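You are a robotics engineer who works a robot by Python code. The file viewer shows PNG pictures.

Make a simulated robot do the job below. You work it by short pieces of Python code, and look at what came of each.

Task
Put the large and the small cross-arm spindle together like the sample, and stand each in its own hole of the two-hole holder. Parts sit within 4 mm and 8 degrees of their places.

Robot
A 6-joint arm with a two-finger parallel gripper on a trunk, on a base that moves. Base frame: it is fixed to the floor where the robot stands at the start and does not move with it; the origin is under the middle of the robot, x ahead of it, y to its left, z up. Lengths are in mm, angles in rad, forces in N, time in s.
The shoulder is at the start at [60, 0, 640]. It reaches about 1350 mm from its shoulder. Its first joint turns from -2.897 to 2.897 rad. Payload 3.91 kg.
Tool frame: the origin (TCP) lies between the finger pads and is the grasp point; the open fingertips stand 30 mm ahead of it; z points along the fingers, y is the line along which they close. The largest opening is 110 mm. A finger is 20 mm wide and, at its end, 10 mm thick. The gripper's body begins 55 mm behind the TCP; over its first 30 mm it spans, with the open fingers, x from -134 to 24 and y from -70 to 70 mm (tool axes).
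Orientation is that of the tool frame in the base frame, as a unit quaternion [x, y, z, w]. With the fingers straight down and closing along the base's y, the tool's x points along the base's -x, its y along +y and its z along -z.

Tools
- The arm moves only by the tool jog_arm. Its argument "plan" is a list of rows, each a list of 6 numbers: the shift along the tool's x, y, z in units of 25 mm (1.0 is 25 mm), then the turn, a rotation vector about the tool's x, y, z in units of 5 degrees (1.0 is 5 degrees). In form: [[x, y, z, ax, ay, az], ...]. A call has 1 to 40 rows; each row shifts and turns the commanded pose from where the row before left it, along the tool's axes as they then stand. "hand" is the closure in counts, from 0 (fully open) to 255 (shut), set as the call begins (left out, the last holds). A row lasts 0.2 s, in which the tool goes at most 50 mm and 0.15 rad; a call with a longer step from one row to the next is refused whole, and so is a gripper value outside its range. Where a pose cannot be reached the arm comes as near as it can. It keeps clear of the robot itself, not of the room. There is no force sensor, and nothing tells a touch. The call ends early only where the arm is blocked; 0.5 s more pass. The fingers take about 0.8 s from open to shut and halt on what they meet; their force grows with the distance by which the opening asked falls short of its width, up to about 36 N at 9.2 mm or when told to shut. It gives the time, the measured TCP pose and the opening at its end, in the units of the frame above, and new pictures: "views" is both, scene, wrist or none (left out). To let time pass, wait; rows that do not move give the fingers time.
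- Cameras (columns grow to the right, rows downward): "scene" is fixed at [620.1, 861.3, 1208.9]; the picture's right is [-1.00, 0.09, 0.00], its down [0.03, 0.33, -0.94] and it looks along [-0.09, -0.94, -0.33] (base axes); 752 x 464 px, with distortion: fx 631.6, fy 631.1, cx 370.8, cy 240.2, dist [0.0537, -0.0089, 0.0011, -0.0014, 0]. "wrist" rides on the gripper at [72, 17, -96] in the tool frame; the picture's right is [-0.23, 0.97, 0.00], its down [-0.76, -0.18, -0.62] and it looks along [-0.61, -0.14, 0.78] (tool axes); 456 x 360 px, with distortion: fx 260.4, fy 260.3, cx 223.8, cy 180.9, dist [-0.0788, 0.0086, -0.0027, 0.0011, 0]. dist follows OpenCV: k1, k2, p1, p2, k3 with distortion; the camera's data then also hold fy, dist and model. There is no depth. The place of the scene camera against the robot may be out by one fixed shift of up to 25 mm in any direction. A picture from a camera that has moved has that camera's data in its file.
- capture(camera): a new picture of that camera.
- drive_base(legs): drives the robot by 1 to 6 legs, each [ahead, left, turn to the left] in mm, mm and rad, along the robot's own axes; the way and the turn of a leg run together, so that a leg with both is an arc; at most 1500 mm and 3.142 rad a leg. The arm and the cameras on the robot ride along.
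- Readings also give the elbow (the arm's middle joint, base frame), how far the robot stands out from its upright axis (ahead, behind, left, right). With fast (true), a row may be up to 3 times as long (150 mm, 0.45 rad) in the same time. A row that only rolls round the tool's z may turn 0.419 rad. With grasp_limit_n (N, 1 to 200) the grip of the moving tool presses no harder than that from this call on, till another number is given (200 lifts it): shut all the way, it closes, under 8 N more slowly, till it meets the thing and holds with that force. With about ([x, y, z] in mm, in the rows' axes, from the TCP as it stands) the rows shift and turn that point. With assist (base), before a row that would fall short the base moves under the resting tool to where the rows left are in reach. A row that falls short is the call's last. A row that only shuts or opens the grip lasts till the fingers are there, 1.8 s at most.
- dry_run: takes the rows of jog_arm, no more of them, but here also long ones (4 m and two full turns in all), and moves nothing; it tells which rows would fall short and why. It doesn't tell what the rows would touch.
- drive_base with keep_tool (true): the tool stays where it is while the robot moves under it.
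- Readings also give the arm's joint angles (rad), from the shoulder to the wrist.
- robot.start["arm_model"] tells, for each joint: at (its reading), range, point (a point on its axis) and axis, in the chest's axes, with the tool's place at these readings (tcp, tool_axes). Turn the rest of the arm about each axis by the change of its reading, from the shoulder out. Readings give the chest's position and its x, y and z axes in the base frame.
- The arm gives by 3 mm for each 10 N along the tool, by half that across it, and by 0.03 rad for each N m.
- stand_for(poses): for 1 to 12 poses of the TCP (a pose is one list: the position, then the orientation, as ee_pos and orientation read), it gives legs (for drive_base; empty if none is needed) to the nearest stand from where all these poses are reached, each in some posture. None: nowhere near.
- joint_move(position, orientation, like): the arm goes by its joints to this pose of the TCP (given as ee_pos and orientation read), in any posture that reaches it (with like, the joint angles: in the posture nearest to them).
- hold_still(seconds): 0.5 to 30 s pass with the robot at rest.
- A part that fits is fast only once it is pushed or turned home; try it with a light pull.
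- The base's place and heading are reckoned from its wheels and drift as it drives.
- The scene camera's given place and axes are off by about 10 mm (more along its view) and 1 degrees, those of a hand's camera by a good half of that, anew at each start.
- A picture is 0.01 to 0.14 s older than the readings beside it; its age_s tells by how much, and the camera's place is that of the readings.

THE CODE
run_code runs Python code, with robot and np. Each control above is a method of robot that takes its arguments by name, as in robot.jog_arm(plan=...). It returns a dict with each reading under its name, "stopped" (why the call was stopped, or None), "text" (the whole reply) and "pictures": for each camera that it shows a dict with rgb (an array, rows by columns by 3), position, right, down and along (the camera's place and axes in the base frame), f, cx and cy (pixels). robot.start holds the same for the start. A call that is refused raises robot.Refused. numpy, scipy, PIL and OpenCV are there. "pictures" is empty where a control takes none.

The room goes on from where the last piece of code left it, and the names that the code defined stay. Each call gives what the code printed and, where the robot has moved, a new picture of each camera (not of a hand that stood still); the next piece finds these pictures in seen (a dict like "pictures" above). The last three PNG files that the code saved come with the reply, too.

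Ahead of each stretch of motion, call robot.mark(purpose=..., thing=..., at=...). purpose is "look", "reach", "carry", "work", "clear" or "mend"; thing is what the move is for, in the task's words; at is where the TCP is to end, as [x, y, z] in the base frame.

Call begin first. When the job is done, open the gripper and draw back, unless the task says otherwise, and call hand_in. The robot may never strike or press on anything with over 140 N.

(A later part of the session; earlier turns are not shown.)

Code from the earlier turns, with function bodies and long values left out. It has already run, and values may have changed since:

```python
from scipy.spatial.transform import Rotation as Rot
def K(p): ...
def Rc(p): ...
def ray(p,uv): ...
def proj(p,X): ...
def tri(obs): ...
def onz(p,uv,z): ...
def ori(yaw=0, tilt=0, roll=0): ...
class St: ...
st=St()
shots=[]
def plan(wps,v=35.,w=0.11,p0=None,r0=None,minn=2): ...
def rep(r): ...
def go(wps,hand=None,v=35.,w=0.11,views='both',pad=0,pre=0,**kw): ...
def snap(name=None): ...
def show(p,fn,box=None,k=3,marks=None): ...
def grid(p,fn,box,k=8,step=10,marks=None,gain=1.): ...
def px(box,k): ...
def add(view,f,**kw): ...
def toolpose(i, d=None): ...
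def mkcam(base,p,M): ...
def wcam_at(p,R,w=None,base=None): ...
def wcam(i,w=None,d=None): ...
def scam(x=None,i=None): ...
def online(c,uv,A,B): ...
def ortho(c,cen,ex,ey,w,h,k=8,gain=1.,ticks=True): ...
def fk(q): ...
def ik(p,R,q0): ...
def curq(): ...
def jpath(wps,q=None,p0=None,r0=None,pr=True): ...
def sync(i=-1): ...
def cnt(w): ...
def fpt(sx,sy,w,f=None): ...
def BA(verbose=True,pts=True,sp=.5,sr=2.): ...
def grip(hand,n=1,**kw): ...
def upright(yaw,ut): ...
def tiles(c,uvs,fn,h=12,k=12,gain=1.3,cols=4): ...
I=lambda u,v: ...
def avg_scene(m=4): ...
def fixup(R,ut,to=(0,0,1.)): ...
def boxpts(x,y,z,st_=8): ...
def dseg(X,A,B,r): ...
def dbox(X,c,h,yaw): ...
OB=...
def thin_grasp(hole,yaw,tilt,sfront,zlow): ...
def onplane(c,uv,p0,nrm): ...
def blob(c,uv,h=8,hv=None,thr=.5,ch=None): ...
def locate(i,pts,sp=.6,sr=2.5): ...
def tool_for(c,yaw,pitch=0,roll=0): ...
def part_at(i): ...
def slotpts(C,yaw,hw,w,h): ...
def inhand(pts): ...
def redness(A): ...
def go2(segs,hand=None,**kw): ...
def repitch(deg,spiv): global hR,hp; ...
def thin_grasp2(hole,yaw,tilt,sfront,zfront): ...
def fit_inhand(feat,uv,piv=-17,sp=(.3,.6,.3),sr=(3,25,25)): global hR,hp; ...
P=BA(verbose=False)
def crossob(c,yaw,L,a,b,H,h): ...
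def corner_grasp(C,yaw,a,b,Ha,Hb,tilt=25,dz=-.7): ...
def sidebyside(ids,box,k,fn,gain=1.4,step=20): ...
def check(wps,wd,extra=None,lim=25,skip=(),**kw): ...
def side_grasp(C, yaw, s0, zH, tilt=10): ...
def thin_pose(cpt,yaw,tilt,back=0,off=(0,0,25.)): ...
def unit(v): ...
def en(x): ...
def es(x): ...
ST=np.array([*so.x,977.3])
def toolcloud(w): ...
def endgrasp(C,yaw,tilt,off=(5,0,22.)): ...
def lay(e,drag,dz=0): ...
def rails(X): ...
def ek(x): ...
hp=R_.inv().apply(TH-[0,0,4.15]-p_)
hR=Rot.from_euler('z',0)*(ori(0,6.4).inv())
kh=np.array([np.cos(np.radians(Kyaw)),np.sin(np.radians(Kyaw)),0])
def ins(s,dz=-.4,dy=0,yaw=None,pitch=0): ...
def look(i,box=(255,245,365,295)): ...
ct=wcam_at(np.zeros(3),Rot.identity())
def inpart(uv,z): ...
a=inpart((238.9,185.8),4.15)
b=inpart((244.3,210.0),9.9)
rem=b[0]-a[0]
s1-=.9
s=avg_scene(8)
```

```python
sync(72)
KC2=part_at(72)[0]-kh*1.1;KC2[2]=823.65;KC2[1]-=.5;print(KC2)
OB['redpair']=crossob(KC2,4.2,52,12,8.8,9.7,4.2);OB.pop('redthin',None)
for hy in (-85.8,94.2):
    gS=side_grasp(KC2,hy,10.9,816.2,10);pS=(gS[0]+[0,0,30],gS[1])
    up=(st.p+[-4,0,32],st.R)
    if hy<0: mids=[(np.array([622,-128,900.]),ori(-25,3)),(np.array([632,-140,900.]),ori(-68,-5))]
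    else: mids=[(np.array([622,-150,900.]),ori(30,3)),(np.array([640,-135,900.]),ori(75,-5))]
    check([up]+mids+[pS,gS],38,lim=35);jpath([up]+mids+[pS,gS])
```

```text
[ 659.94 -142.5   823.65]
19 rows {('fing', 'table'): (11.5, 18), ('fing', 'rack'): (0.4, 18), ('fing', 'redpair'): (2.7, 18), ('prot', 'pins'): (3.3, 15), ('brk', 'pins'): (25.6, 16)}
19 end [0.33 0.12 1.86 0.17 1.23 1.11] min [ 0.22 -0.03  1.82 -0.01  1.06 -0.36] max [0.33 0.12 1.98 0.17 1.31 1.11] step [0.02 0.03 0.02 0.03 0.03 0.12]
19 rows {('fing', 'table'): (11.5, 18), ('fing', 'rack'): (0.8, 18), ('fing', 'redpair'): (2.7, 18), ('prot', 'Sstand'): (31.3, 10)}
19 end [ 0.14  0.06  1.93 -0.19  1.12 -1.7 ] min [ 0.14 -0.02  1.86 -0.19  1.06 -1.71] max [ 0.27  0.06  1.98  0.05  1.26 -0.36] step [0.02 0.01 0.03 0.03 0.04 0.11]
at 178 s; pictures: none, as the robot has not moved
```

```python
robot.mark(purpose='clear',thing='small thin arm',at=[float(x) for x in up[0]])
grip(cnt(37),n=2)
robot.mark(purpose='reach',thing='small cross, by its thick arm',at=[float(x) for x in gS[0]])
pS=(gS[0]+[0,0,26],gS[1])
go([up,(np.array([628,-143,892.]),ori(32,3)),(np.array([645,-125,888.]),ori(75,-5)),pS],v=25,w=.1);snap()
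c=wcam(73);Rk=Rot.from_euler('z',4.2,degrees=True)
grid(shots[73]['w'],'a.png',(110,10,350,210),k=5,step=20,gain=1.5,marks=proj(c,np.vstack([KC2+Rk.apply([[0,0,9.65],[52,0,2],[-52,0,2],[0,51.6,2.5],[0,-51.6,2.5]]),[P['rail_a'],P['rail_b'],P['rack_mm']]])))
```

```text
t 178.7 ee [ 634.  -144.   849.2] err [ 0.37 -0.1  -0.51] rot err deg [0.03 0.03 0.03] width 36.9 stopped None j [0.262, 0.002, 0.0, 1.979, 0.047, 1.058, -0.361]
t 183.2 ee [ 657.  -116.8  870. ] err [-1.05 -0.07  0.68] rot err deg [-0.16  0.1  -0.22] width 36.9 stopped None j [0.134, 0.04, 0.0, 1.902, -0.19, 1.166, -1.703]
shot 73
at 183 s; pictures: scene, wrist, a.png
```

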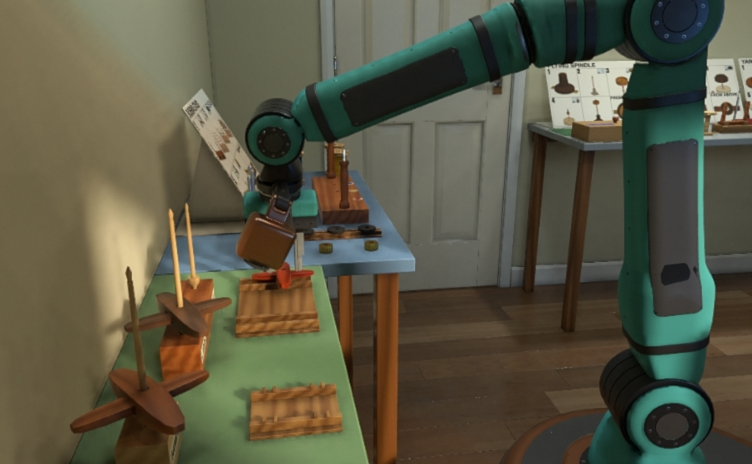

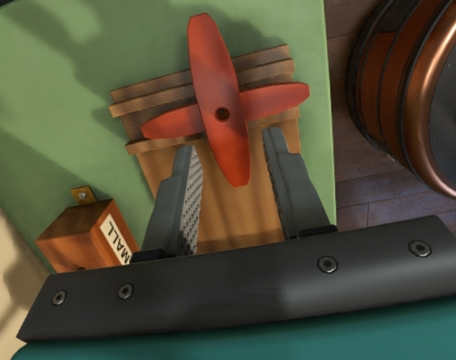

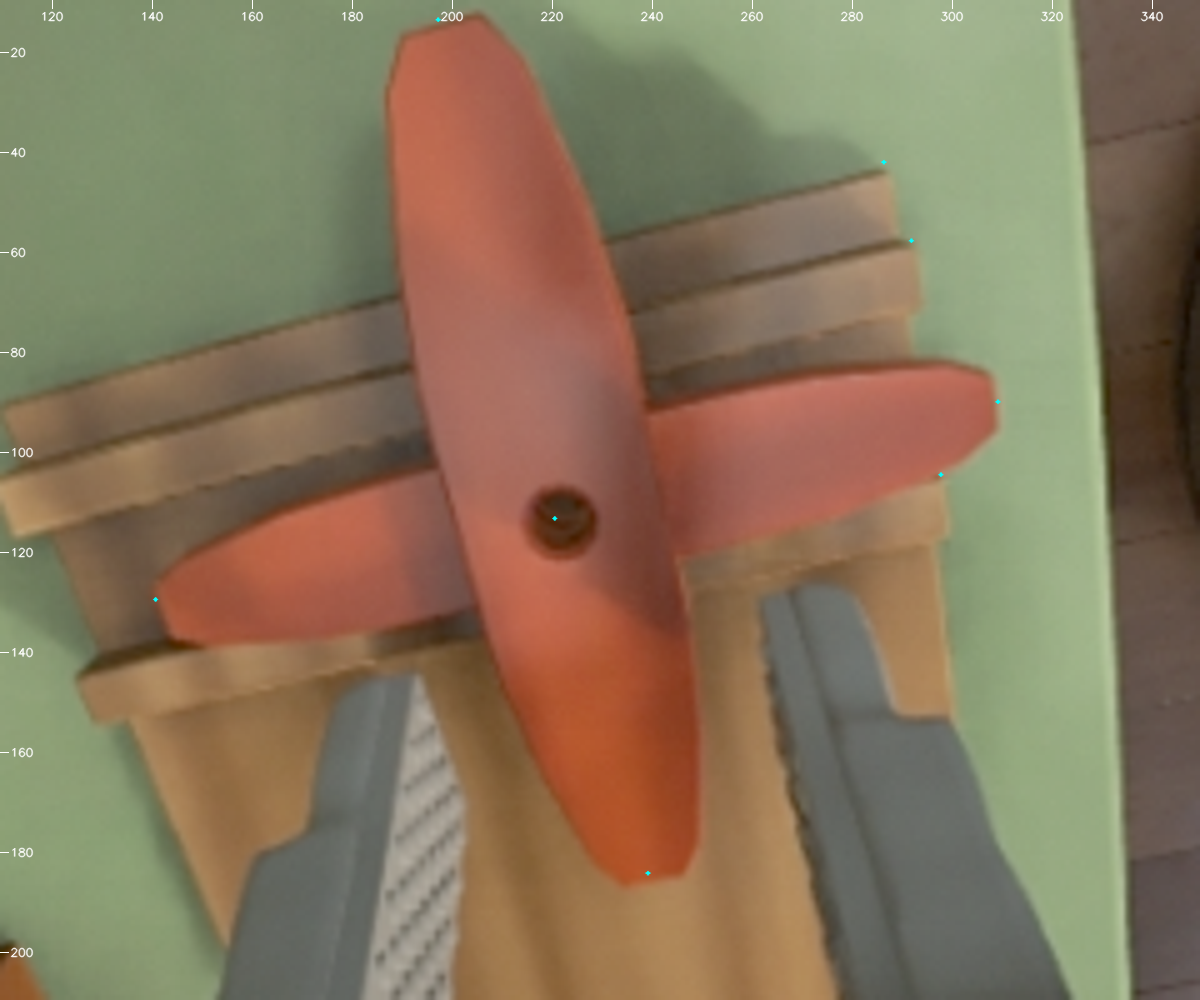

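```python
locate(73,{'rail_a':(292.3,58),'rack_mm':(287,43.2)},sp=.6)
c=wcam(73)
Hh=onz(c,(221.8,114.0),833.3);k1=onz(c,(198,14.3),826.3);k2=onz(c,(240,185.6),826.3);t1=onz(c,(141.9,131),825.4);t2=onz(c,(309,90.6),825.4)
ky=np.degrees(np.arctan2(*(k2-k1)[1::-1]));ty=np.degrees(np.arctan2(*(t1-t2)[1::-1]));print(Hh,(k1+k2)/2,(t1+t2)/2,ky,ty,np.linalg.norm(k2-k1),np.linalg.norm(t1-t2))
sync(73)
KC2=np.array([Hh[0],Hh[1],823.65])
gS=side_grasp(KC2,ky,11.0,816.4,10)
go([gS],v=9,w=.05);snap()
p_,R_=toolpose(74);print(R_.inv().apply(KC2-p_),p_+R_.apply([10,0,29.3]))
grid(shots[74]['w'],'a.png',(100,0,360,230),k=4,step=20,gain=1.5)
```

```text
locate 73 [ 0.27 -0.39  0.01 -0.71 -0.32  0.51] res [ 0.1  0.4 -0.2 -0.6]
[ 659.57 -142.33  833.3 ] [ 659.82 -142.11  826.3 ] [ 660.05 -142.08  825.4 ] 94.25343434777588 4.654756527249759 103.87642847152566 103.6951028314389
t 184.6 ee [ 658.8 -116.4  843. ] err [ 1.16  0.07 -0.52] rot err deg [-0.16  0.1  -0.27] width 36.9 stopped None j [0.133, 0.058, 0.0, 1.936, -0.194, 1.117, -1.689]
shot 74
[22.03  0.77 23.84] [ 659.57 -131.42  816.16]
at 185 s; pictures: scene, wrist, a.png
```

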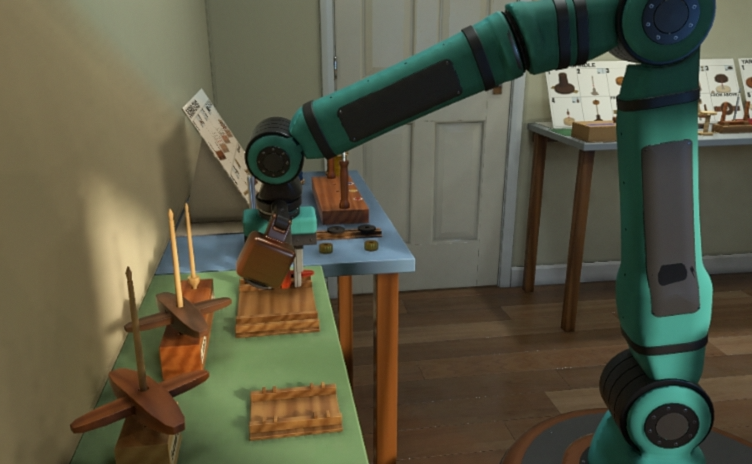

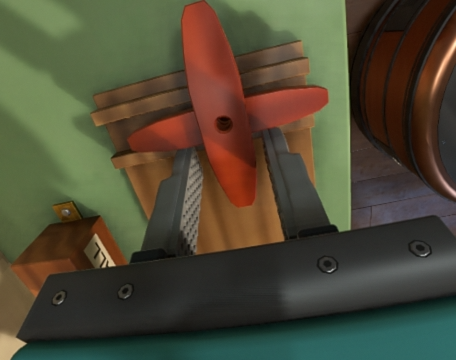

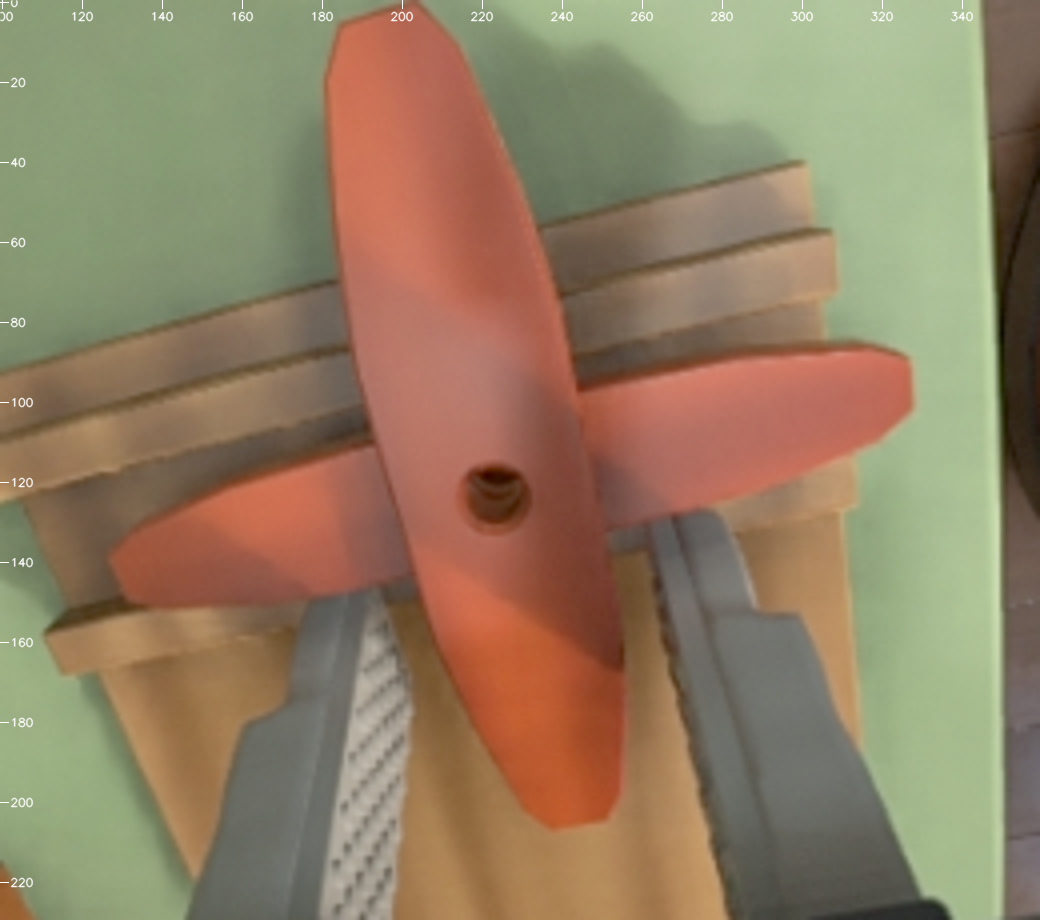

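```python
grip(255);snap()
p_,R_=toolpose(75);hp=R_.inv().apply(KC2-p_);hp[1]=-.3;hR=R_.inv()*Rot.from_euler('z',ky,degrees=True);print(hp,(ori(0,0).inv()*ori(0,0)).magnitude(),part_at(75))
w1=(st.p+[0,0,26],st.R)
robot.mark(purpose='carry',thing='small cross to the small shaft',at=[float(x) for x in tool_for([786,-47,995],145)[0]])
go([w1],v=9);snap()
FK=np.array([[0,0,9.65],[51.8,0,2.6],[-51.8,0,2.6],[0,52,1.8],[0,-52,1.8]])
grid(shots[75]['w'],'a.png',(100,0,360,230),k=4,step=20,gain=1.5,marks=inhand(FK))
grid(shots[76]['w'],'b.png',(100,0,360,230),k=4,step=20,gain=1.5,marks=inhand(FK))
s=avg_scene(8);grid(s,'c.png',(230,215,340,300),k=9,step=10,gain=1.3)
```

```text
t 185.2 ee [ 658.3 -116.6  842.9] err [ 0.66 -0.13 -0.62] rot err deg [-0.16  0.14  0.21] width 22.8 stopped None j [0.133, 0.058, 0.0, 1.936, -0.194, 1.117, -1.7]
shot 75
[22.14 -0.3  23.55] 0.0 (array([ 660.64, -142.25,  823.65]), array([94.25, -0.  ,  0.  ]))
t 186.6 ee [ 658.2 -115.   870.3] err [0.56 1.47 0.78] rot err deg [-0.16  0.14  0.21] width 22.8 stopped None j [0.133, 0.042, 0.0, 1.902, -0.188, 1.164, -1.71]
shot 76
at 187 s; pictures: scene, wrist, a.png, b.png, c.png
```

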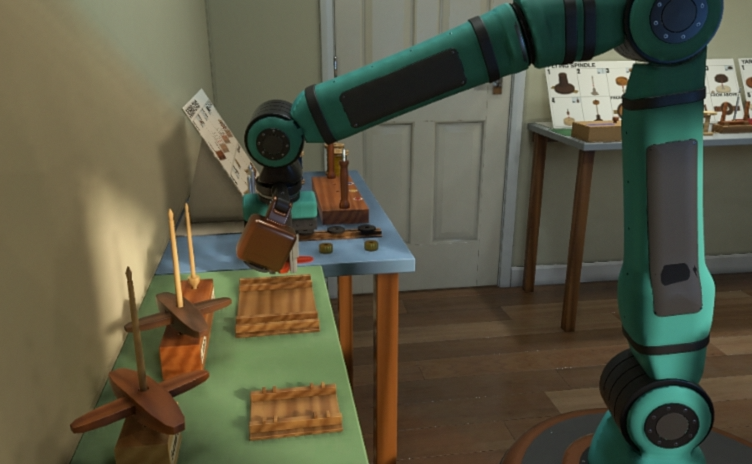

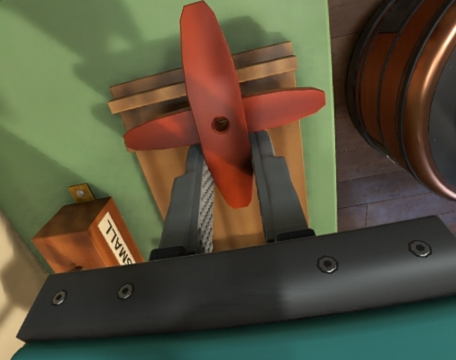

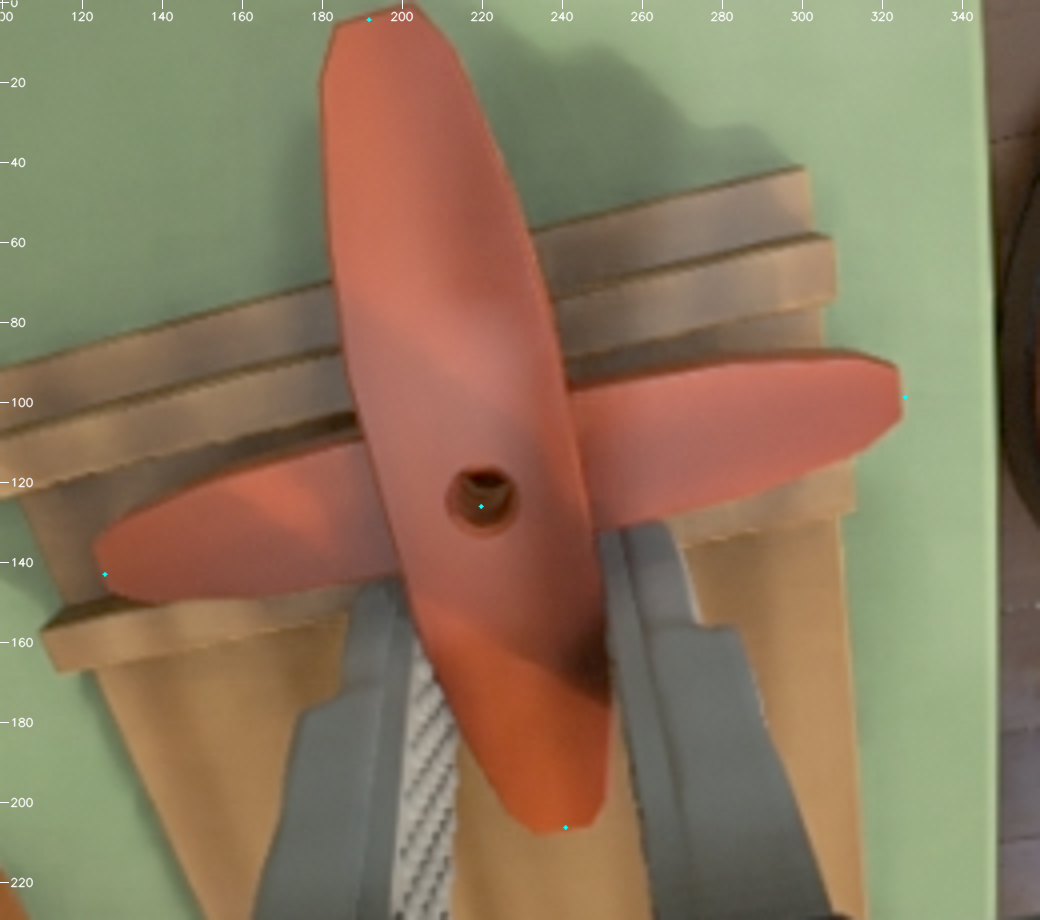

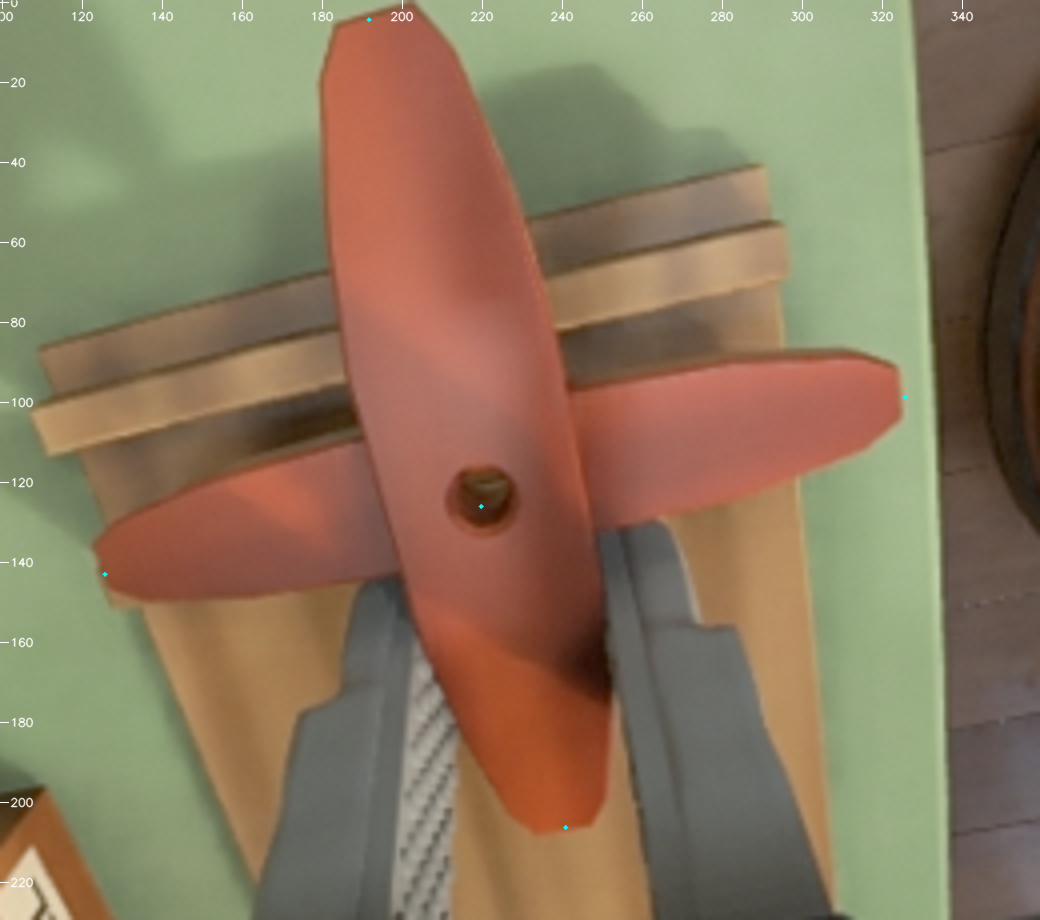

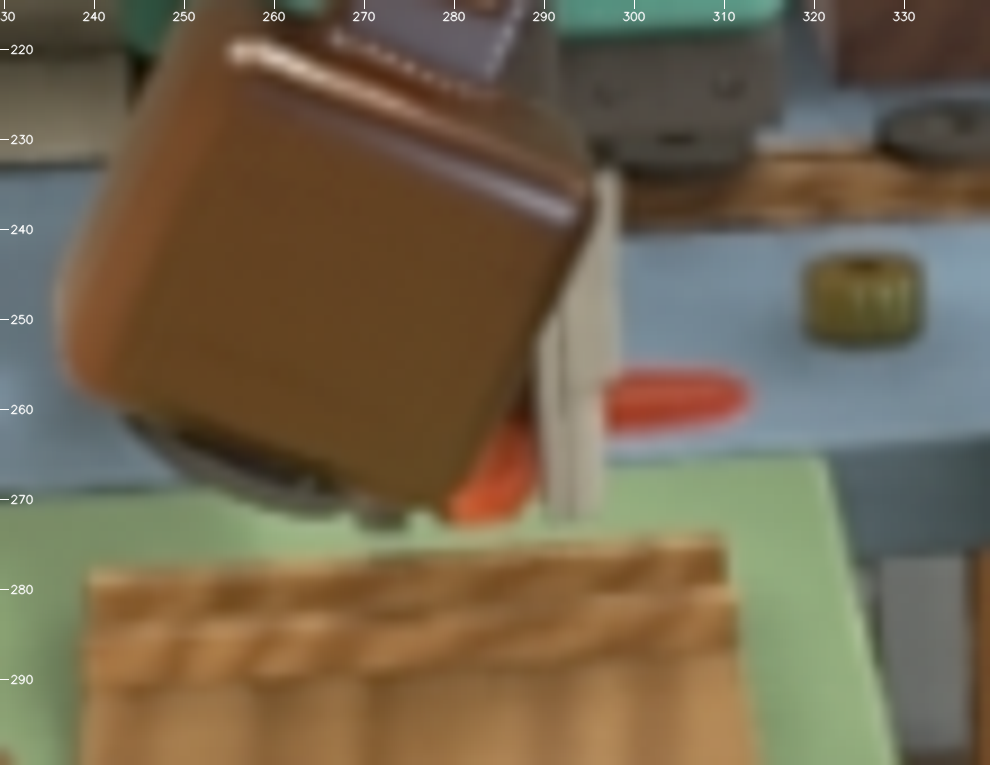

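```python
fit_inhand(FK,[(220.0,124.6),(240.3,207),(192.8,3.2),(324.5,97.3),(124.4,141.3)],piv=15,sp=(.8,.6,.5),sr=(15,15,25))
print(hp,part_at(76));OB.pop('redpair',None)
sync(76)
yQ=142
Rq=Rot.from_euler('z',yQ,degrees=True)
so_=ST+Rq.apply([20,22,0]);so_[2]=998
wps=[tool_for([668,-132,905],102),tool_for([700,-105,975],122),tool_for([735,-70,997],137),tool_for(so_,yQ)]
held=hp+hR.apply(np.vstack([boxpts((-52,52),(-10,10),(-9.6,9.6),5),boxpts((-8,8),(-52,52),(-4,4),4)]))
check(wps,22.8,extra=held,lim=35,v=18,w=.06);jpath(wps)
c=wcam_at(*wps[-1]);print('tip px',proj(c,ST[None]))
dn=[tool_for([ST[0],ST[1],995],yQ),tool_for([785.6,-44,872.6],yQ)];check(dn,22.8,extra=held,lim=35,v=12,p0=wps[-1][0],r0=wps[-1][1]);jpath(wps+dn)
```

```text
shift [-0.56 -0.16  0.02] turn deg [-1.12 -1.45 -0.4 ] res [-0.27 -0.39 -0.12 -0.48 -0.07 -0.09  0.34  0.47  0.19  0.51]
[22.63 -0.35 24.  ] (array([ 660.44, -142.79,  850.19]), array([93.86,  1.46, -1.16]))
17 rows {('fing', 'rack'): (34.0, 0), ('held', 'rack'): (33.5, 0), ('held', 'Sstand'): (14.6, 16), ('fing', 'Sstand'): (31.1, 16)}
10 end [ 0.01  0.09  1.58 -0.14  1.32 -2.48] min [ 0.01  0.02  1.58 -0.2   1.16 -2.48] max [ 0.13  0.09  1.9  -0.14  1.33 -1.71] step [0.02 0.02 0.04 0.01 0.04 0.1 ]
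tip px [[175.01  84.24]]
17 rows {('fing', 'Sstand'): (7.3, 16), ('held', 'Sstand'): (-4.0, 16), ('rail', 'Sstand'): (14.0, 16), ('body', 'Sstand'): (16.7, 16), ('fing', 'holder'): (13.7, 16), ('held', 'holder'): (17.0, 16), ('cam', 'Sstand'): (29.5, 16)}
15 end [-0.    0.16  1.72 -0.16  1.11 -2.43] min [-0.    0.02  1.54 -0.21  1.11 -2.47] max [ 0.13  0.16  1.9  -0.14  1.33 -1.71] step [0.02 0.05 0.06 0.01 0.07 0.1 ]
at 187 s; pictures: none, as the robot has not moved
```

```python
p_,R_=toolpose(75);hp=R_.inv().apply(KC2-p_);hp[1]=-.3;hR=R_.inv()*Rot.from_euler('z',ky,degrees=True)
fit_inhand(FK,[(220.0,124.6),(240.3,207),(192.8,3.2),(324.5,97.3),(124.4,141.3)],piv=15,sp=(.8,.6,.5),sr=(5,5,25))
print(hp,part_at(76))
wps=[tool_for([668,-132,905],102),tool_for([700,-105,975],122),tool_for([735,-70,997],137),tool_for(so_,yQ)]
go(wps,v=18,w=.06);snap()
print(part_at(77));c=wcam(77)
grid(shots[77]['w'],'a.png',(100,0,360,230),k=4,step=20,gain=1.5,marks=np.vstack([inhand(FK),proj(c,np.array([ST,P['holeS'],P['hold_t_m'],P['hold_t_mp'],P['rack_mm']]))]))
s=avg_scene(8);pc_=part_at(77)[0];Rp=toolpose(77)[1]*hR
grid(s,'b.png',(150,150,260,240),k=9,step=10,gain=1.3,marks=proj(s,np.vstack([pc_+Rp.apply(FK),ST])))
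```

```text
shift [-0.55 -0.16 -0.08] turn deg [-0.49 -0.55 -0.39] res [-0.44  0.07 -0.19 -1.03 -0.45 -0.26  0.76  0.79  0.46  0.35]
[22.64 -0.36 23.86] (array([ 660.44, -142.78,  850.33]), array([93.86,  0.56, -0.53]))
t 190.3 ee [ 736.5  -36.6 1016.2] err [ 0.16  0.36 -1.07] rot err deg [-0.03 -0.47 -0.36] width 22.8 stopped None j [0.017, 0.079, 0.0, 1.59, -0.126, 1.321, -2.48]
shot 77
(array([757.74, -53.45, 997.53]), array([141.69,  -0.36,  -0.18]))
at 190 s; pictures: scene, wrist, a.png, b.png
```

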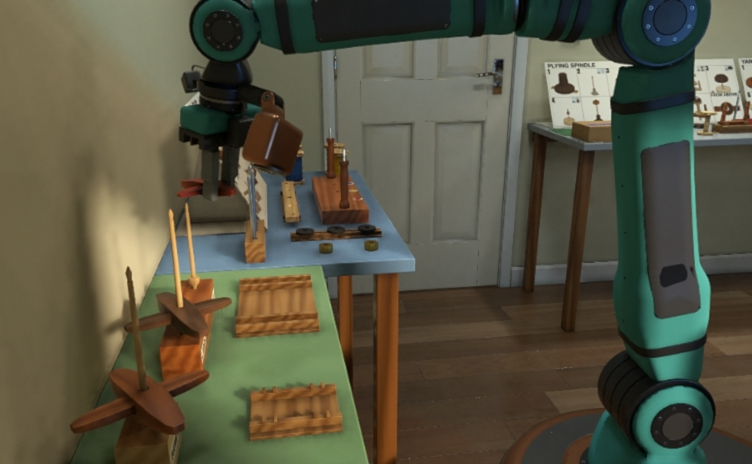

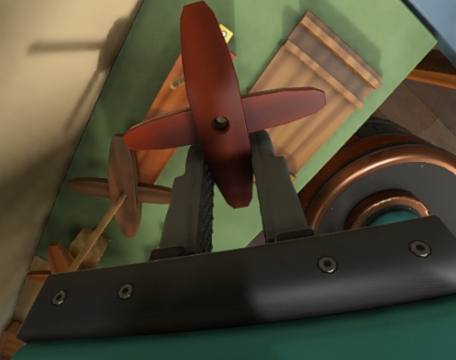

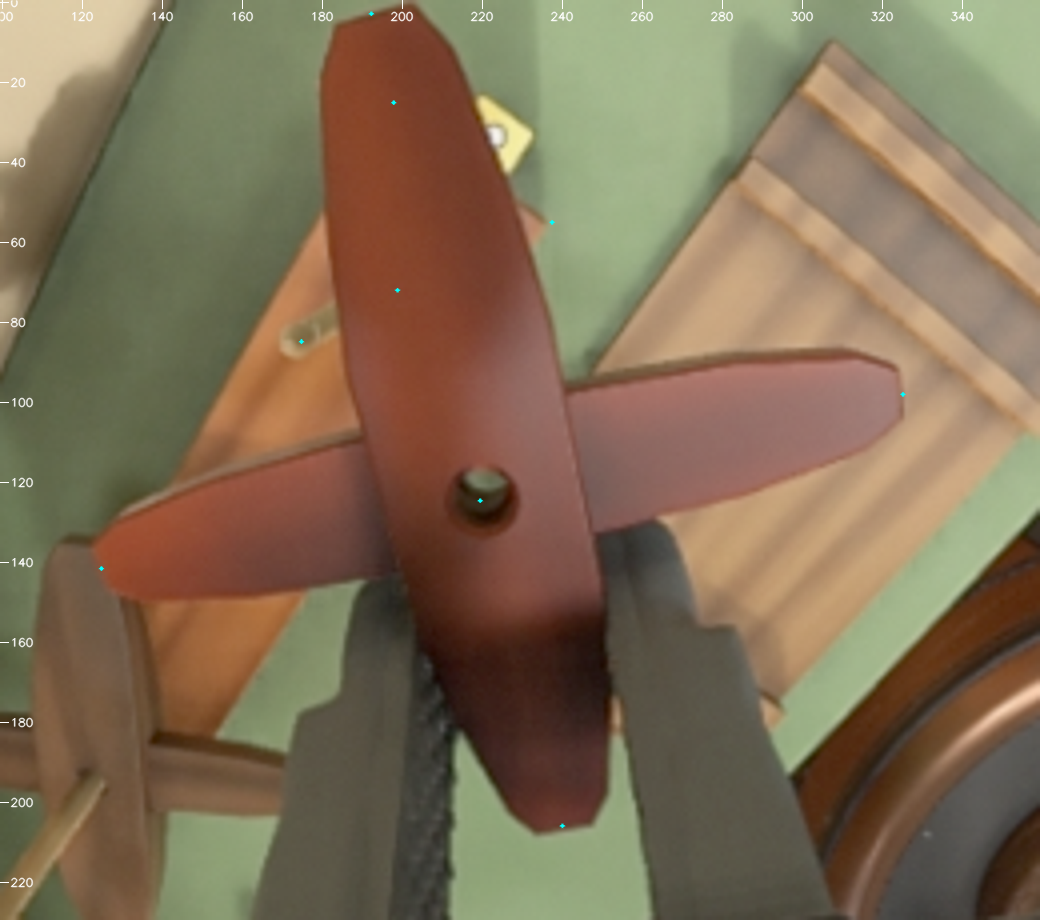

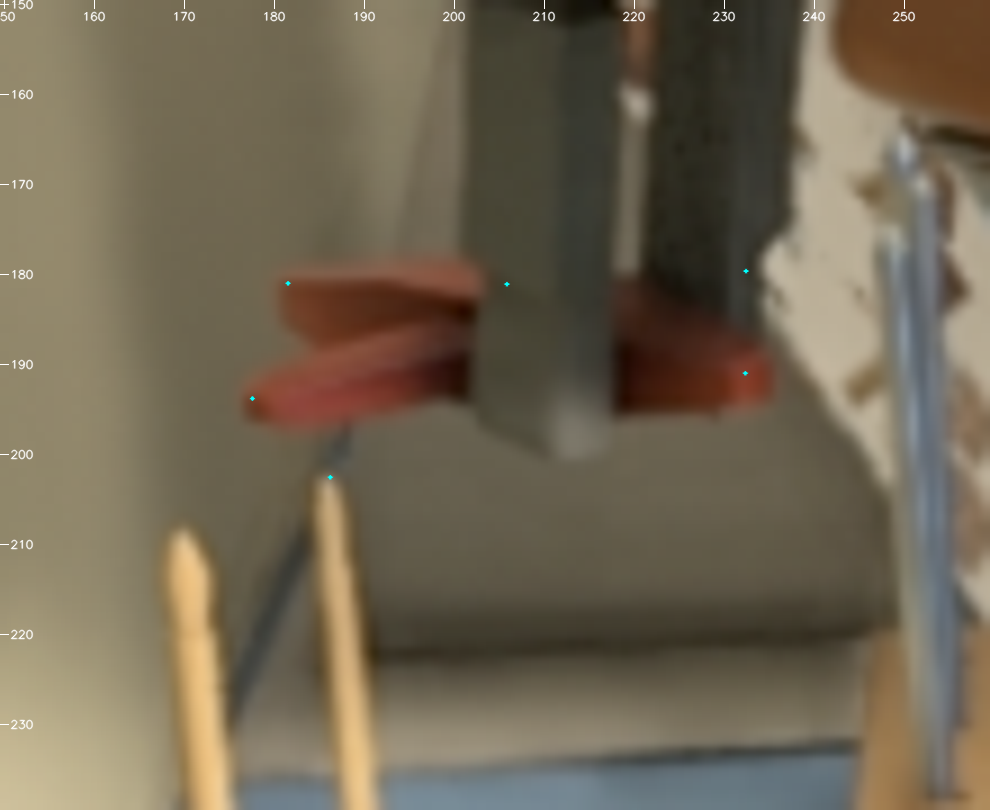

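```python
W=np.mean([robot.capture(camera='wrist')['pictures']['wrist']['rgb'].astype(float) for i in range(6)],0).round().astype(np.uint8)
grid(W,'a.png',(160,68,196,100),k=24,step=5,gain=1.5,marks=proj(wcam(77),np.array([ST-[0,0,d] for d in (0,10,20,40,60)])))
```

```text
at 190 s; pictures: a.png
```

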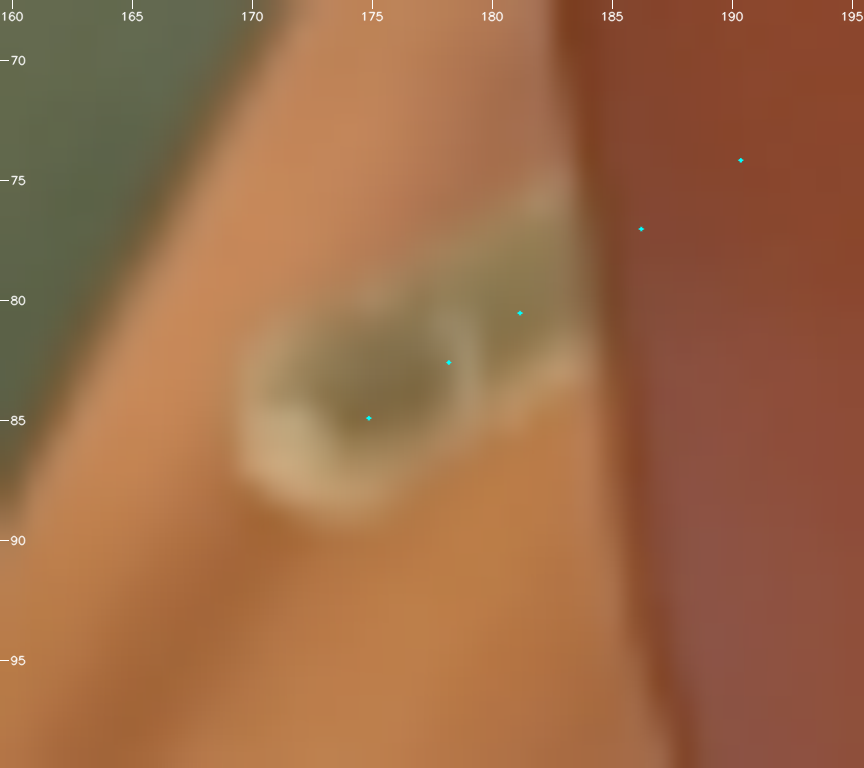

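```python
sync(77)
Ts=onz(wcam(77),(171.5,86.0),977.3);print(Ts,ST)
tg=Ts.copy()
w1=tool_for([tg[0],tg[1],992],yQ)
robot.mark(purpose='carry',thing='small cross onto the small shaft',at=[float(x) for x in w1[0]])
go([w1],v=10,w=.04);snap()
print(part_at(78))
s=avg_scene(8);pc_=part_at(78)[0];Rp=toolpose(78)[1]*hR
grid(s,'b.png',(140,150,240,240),k=10,step=10,gain=1.3,marks=proj(s,np.vstack([pc_+Rp.apply(FK),pc_-[0,0,9.65],Ts])))
grid(shots[78]['w'],'a.png',(170,80,270,170),k=9,step=10,gain=1.6,marks=proj(wcam(78),np.array([Ts])))
```

```text
[788.08 -46.35 977.3 ] [786.92 -48.02 977.3 ]
t 191.9 ee [ 767.4  -30.  1011.3] err [0.59 0.27 0.03] rot err deg [0.04 0.26 0.22] width 22.8 stopped None j [0.007, 0.133, 0.0, 1.532, -0.124, 1.333, -2.48]
shot 78
(array([788.65, -46.7 , 991.69]), array([142.2 ,   0.19,   0.1 ]))
at 192 s; pictures: scene, wrist, b.png, a.png
```

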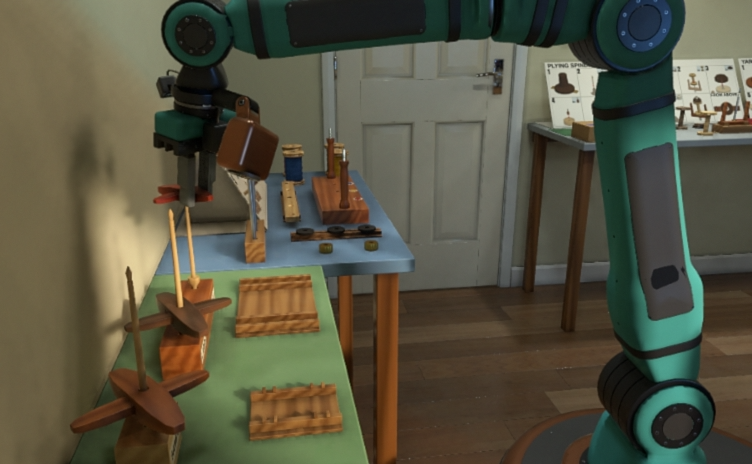

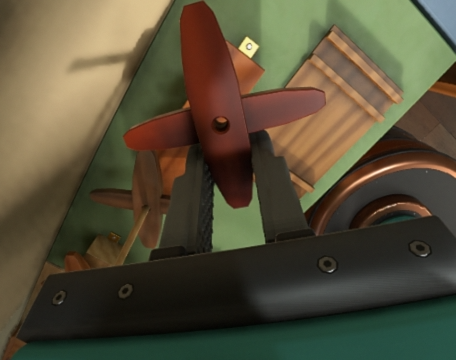

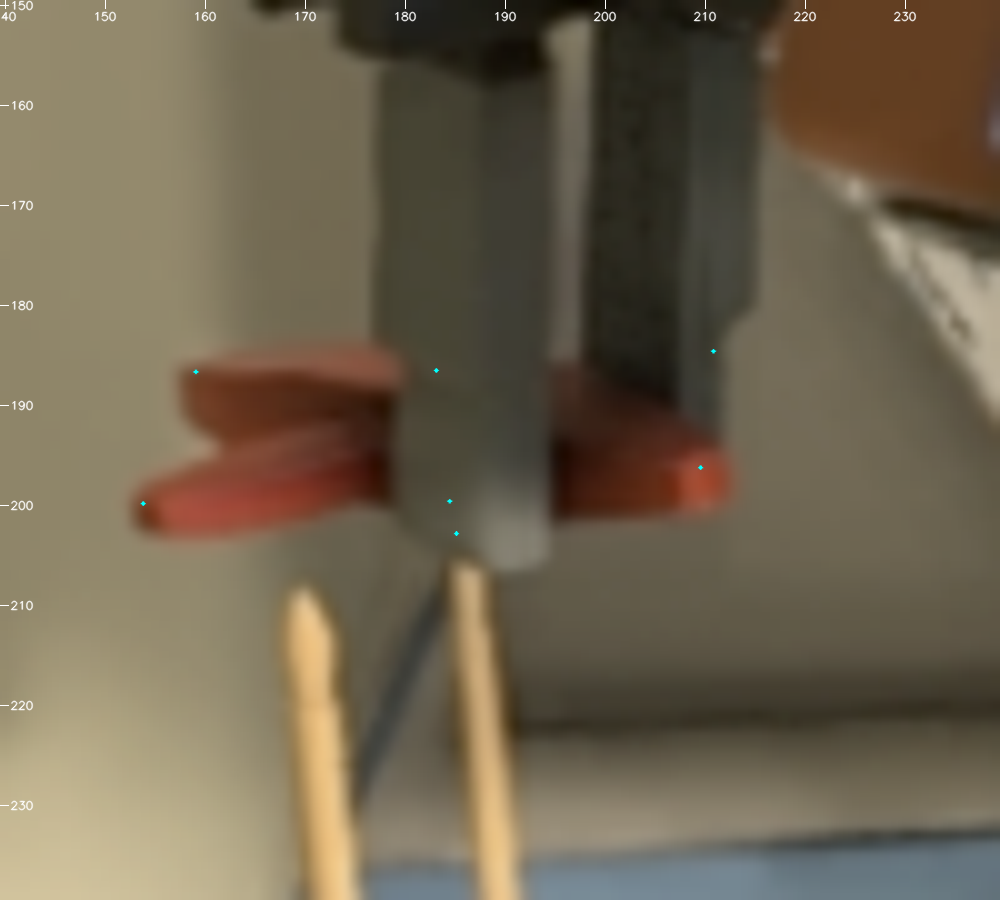

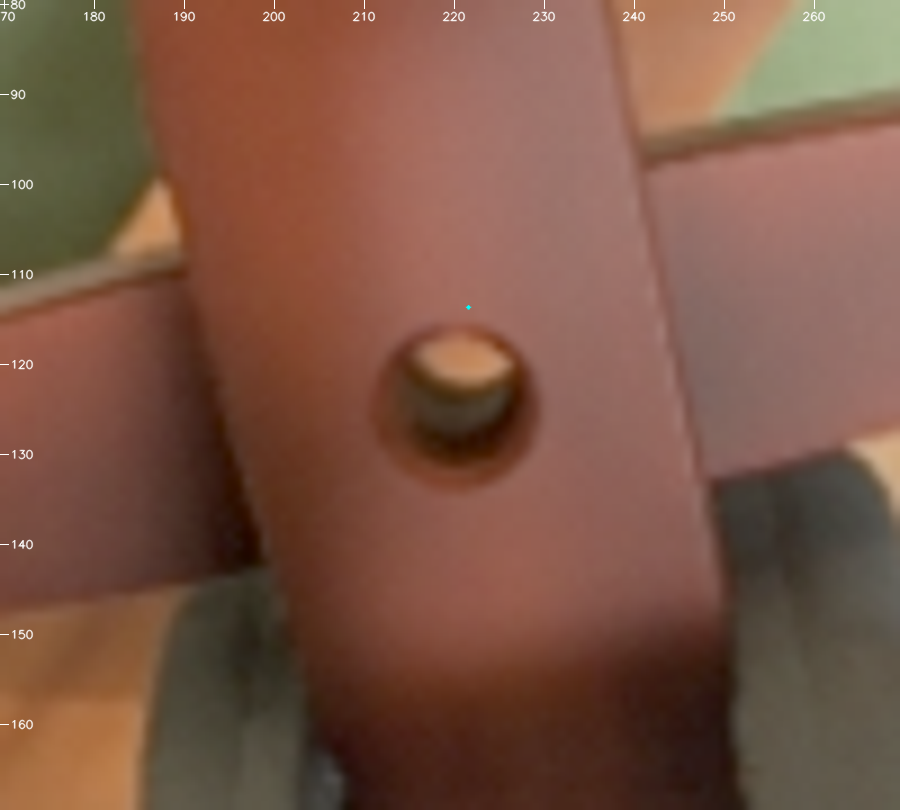

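```python
wps=[tool_for([tg[0]-1.3,tg[1],987.5],yQ),tool_for([tg[0]-1.3,tg[1],968],yQ)]
go(wps,v=4.5,w=.04);snap()
print(part_at(79))
s=avg_scene(8);pc_=part_at(79)[0];Rp=toolpose(79)[1]*hR
grid(s,'b.png',(140,160,240,300),k=7,step=10,gain=1.3,marks=proj(s,np.vstack([pc_+Rp.apply(FK),pc_-[0,0,9.65],Ts])))
grid(shots[79]['w'],'a.png',(100,0,360,230),k=4,step=20,gain=1.6,marks=inhand(FK[1:]))
```

```text
t 193.9 ee [765.5 -30.1 987.9] err [-0.01  0.17  0.63] rot err deg [0.02 0.15 0.12] width 22.8 stopped None j [0.007, 0.133, 0.0, 1.574, -0.126, 1.292, -2.473]
shot 79
(array([786.95, -46.02, 969.09]), array([142.17,   0.1 ,   0.09]))
at 194 s; pictures: scene, wrist, b.png, a.png
```

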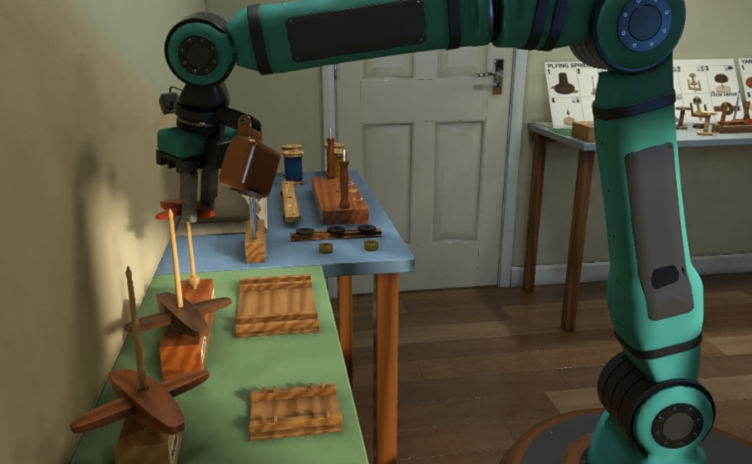

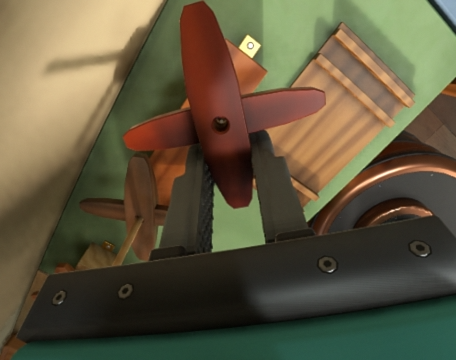

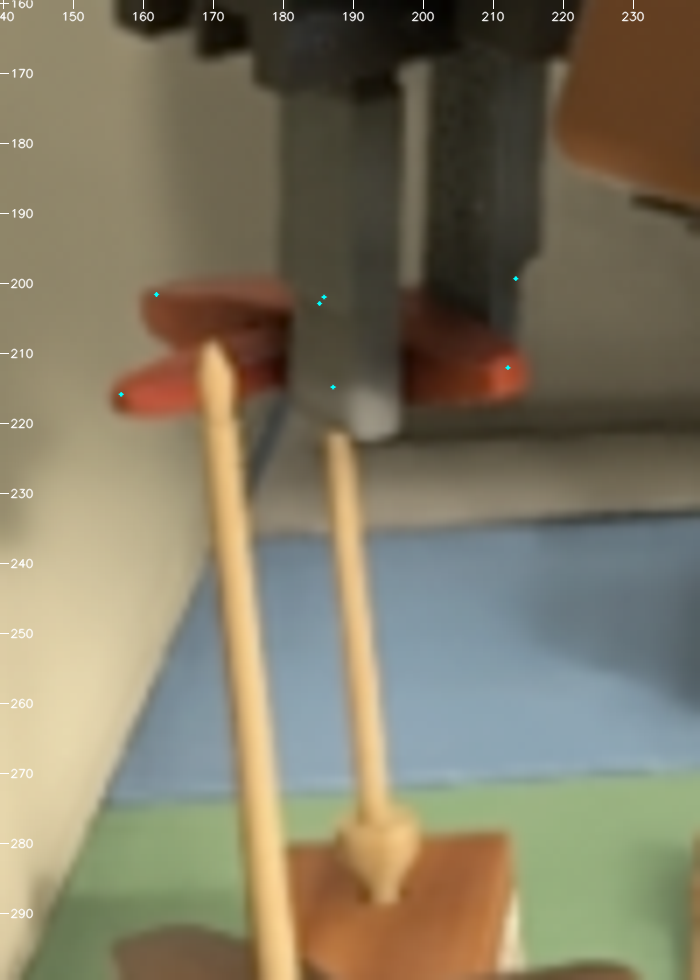

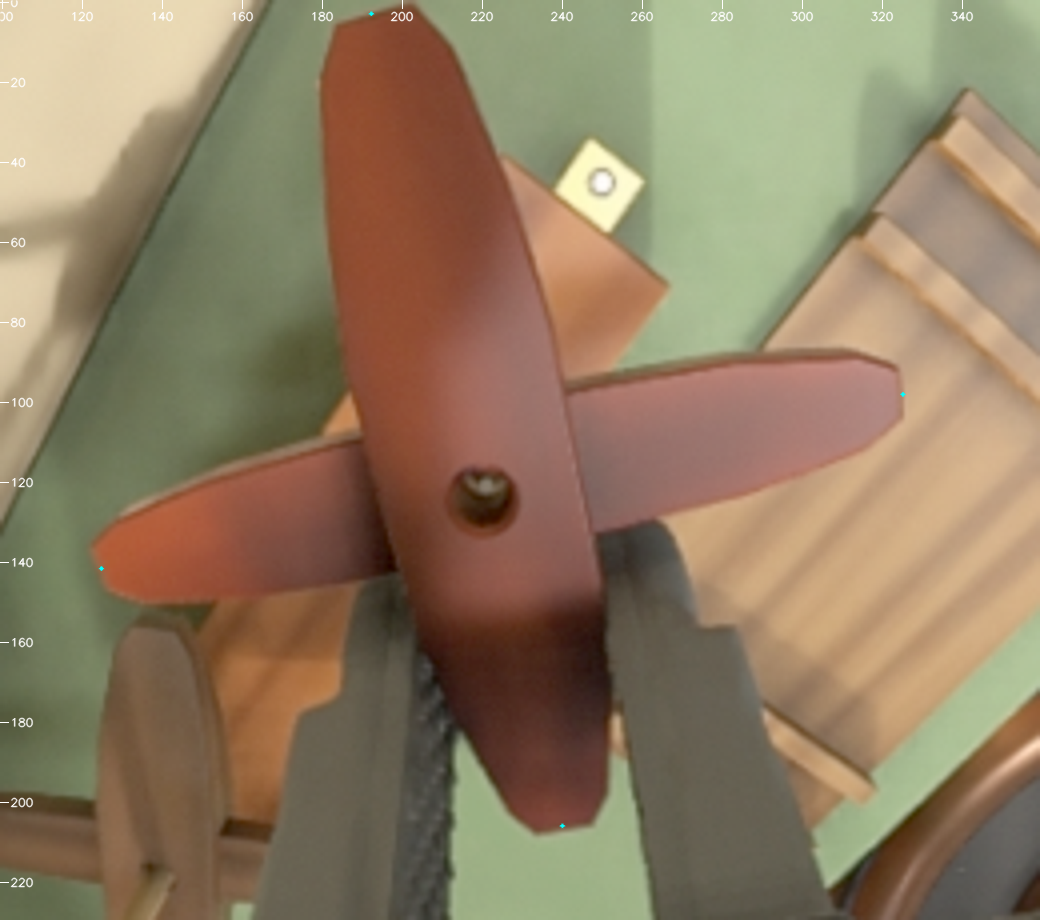

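```python
w1=tool_for([786.1,-43.4,884],yQ)
robot.mark(purpose='carry',thing='small cross down the small shaft',at=[float(x) for x in w1[0]])
go([w1],v=11,w=.04);snap()
print(part_at(80))
s=avg_scene(8);pc_=part_at(80)[0];Rp=toolpose(80)[1]*hR
grid(s,'b.png',(140,200,250,320),k=8,step=10,gain=1.3,marks=proj(s,np.vstack([pc_+Rp.apply(FK),pc_-[0,0,9.65],P['holeS']])))
grid(shots[80]['w'],'a.png',(100,0,360,300),k=3,step=20,gain=1.6,marks=inhand(FK[1:]))
```

```text
t 196.2 ee [764.1 -27.1 903.3] err [-0.73  0.22  0.03] rot err deg [0.02 0.15 0.12] width 22.8 stopped None j [0.003, 0.15, 0.0, 1.71, -0.133, 1.141, -2.449]
shot 80
(array([786.25, -43.88, 883.84]), array([142.19,   0.09,   0.1 ]))
at 196 s; pictures: scene, wrist, b.png, a.png
```

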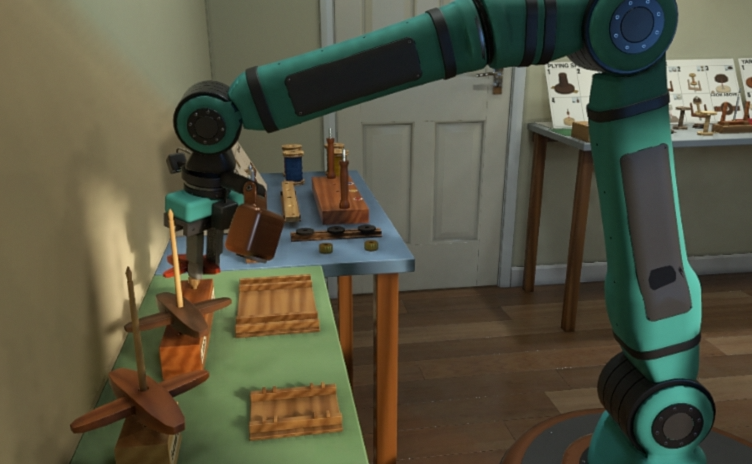

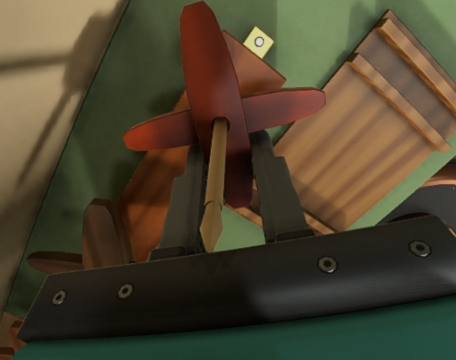

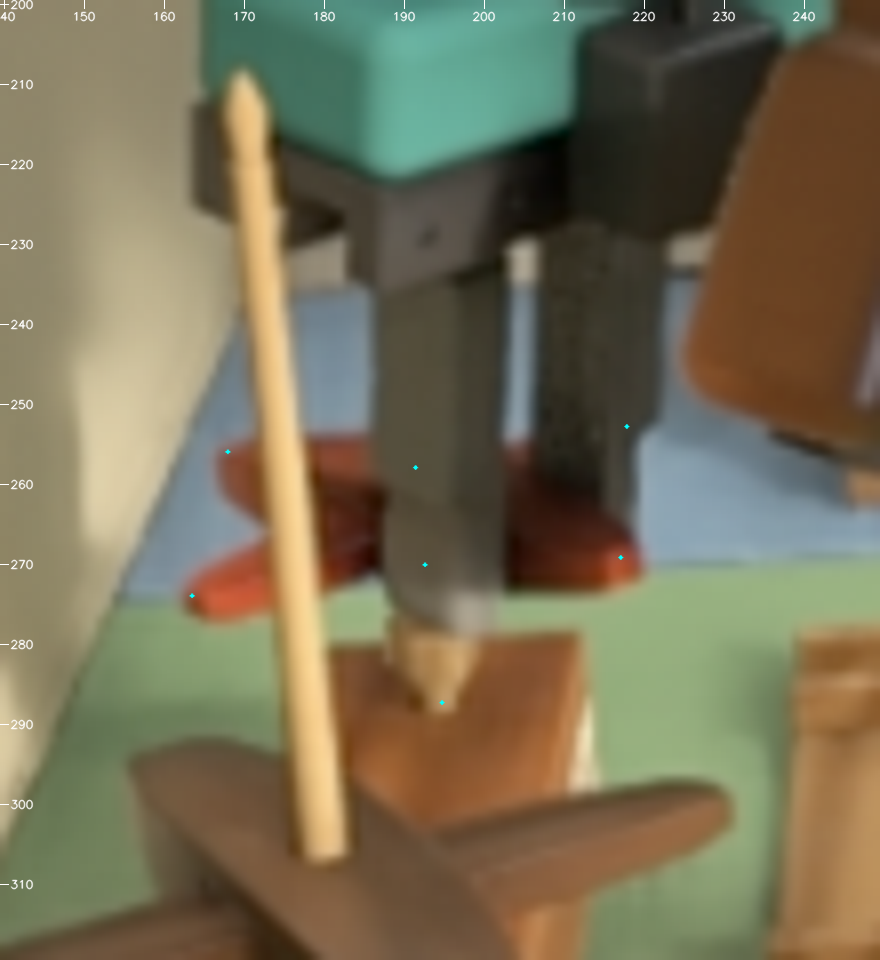

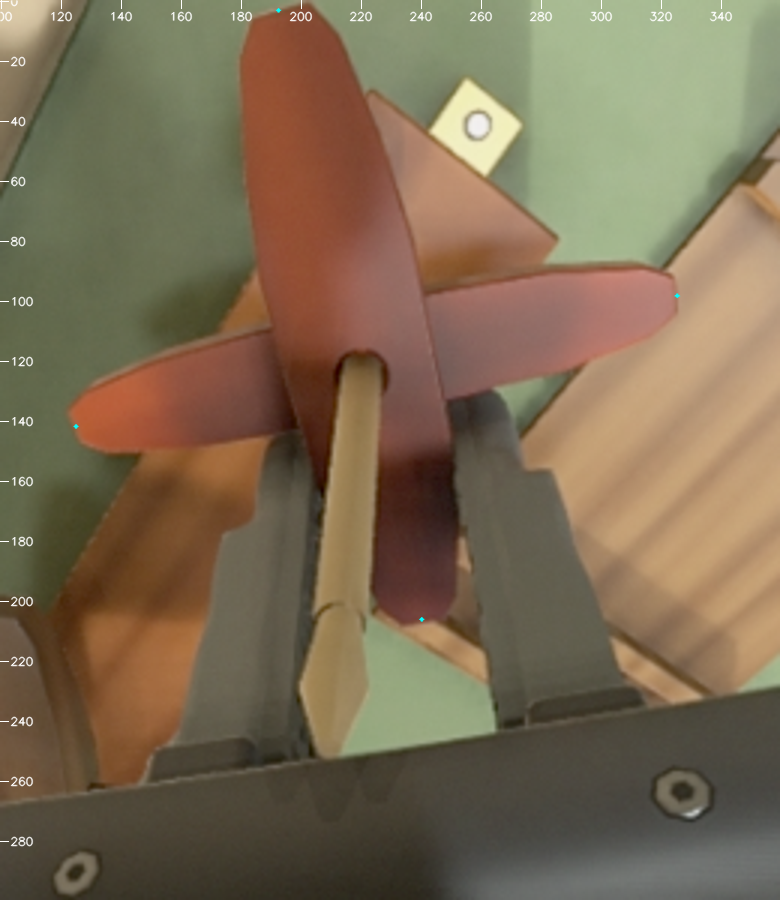

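```python
w1=tool_for([786.0,-43.3,871.0],yQ)
robot.mark(purpose='work',thing='seat the small cross on the shaft collar',at=[float(x) for x in w1[0]])
go([w1],v=4,w=.04);snap()
print(part_at(81))
s=avg_scene(8);pc_=part_at(81)[0];Rp=toolpose(81)[1]*hR
grid(s,'b.png',(140,220,250,320),k=8,step=10,gain=1.3,marks=proj(s,np.vstack([pc_+Rp.apply(FK),pc_-[0,0,9.65],P['holeS']])))
grid(shots[81]['w'],'a.png',(100,0,360,330),k=3,step=20,gain=1.6,marks=inhand(FK[1:]))
```

```text
t 197.7 ee [763.5 -27.  890.7] err [-1.23  0.22  0.43] rot err deg [-0.17 -0.03  0.22] width 22.8 stopped None j [0.002, 0.154, 0.0, 1.728, -0.134, 1.119, -2.445]
shot 81
(array([785.3 , -43.68, 871.43]), array([142.24,  -0.01,   0.17]))
at 198 s; pictures: scene, wrist, b.png, a.png
```

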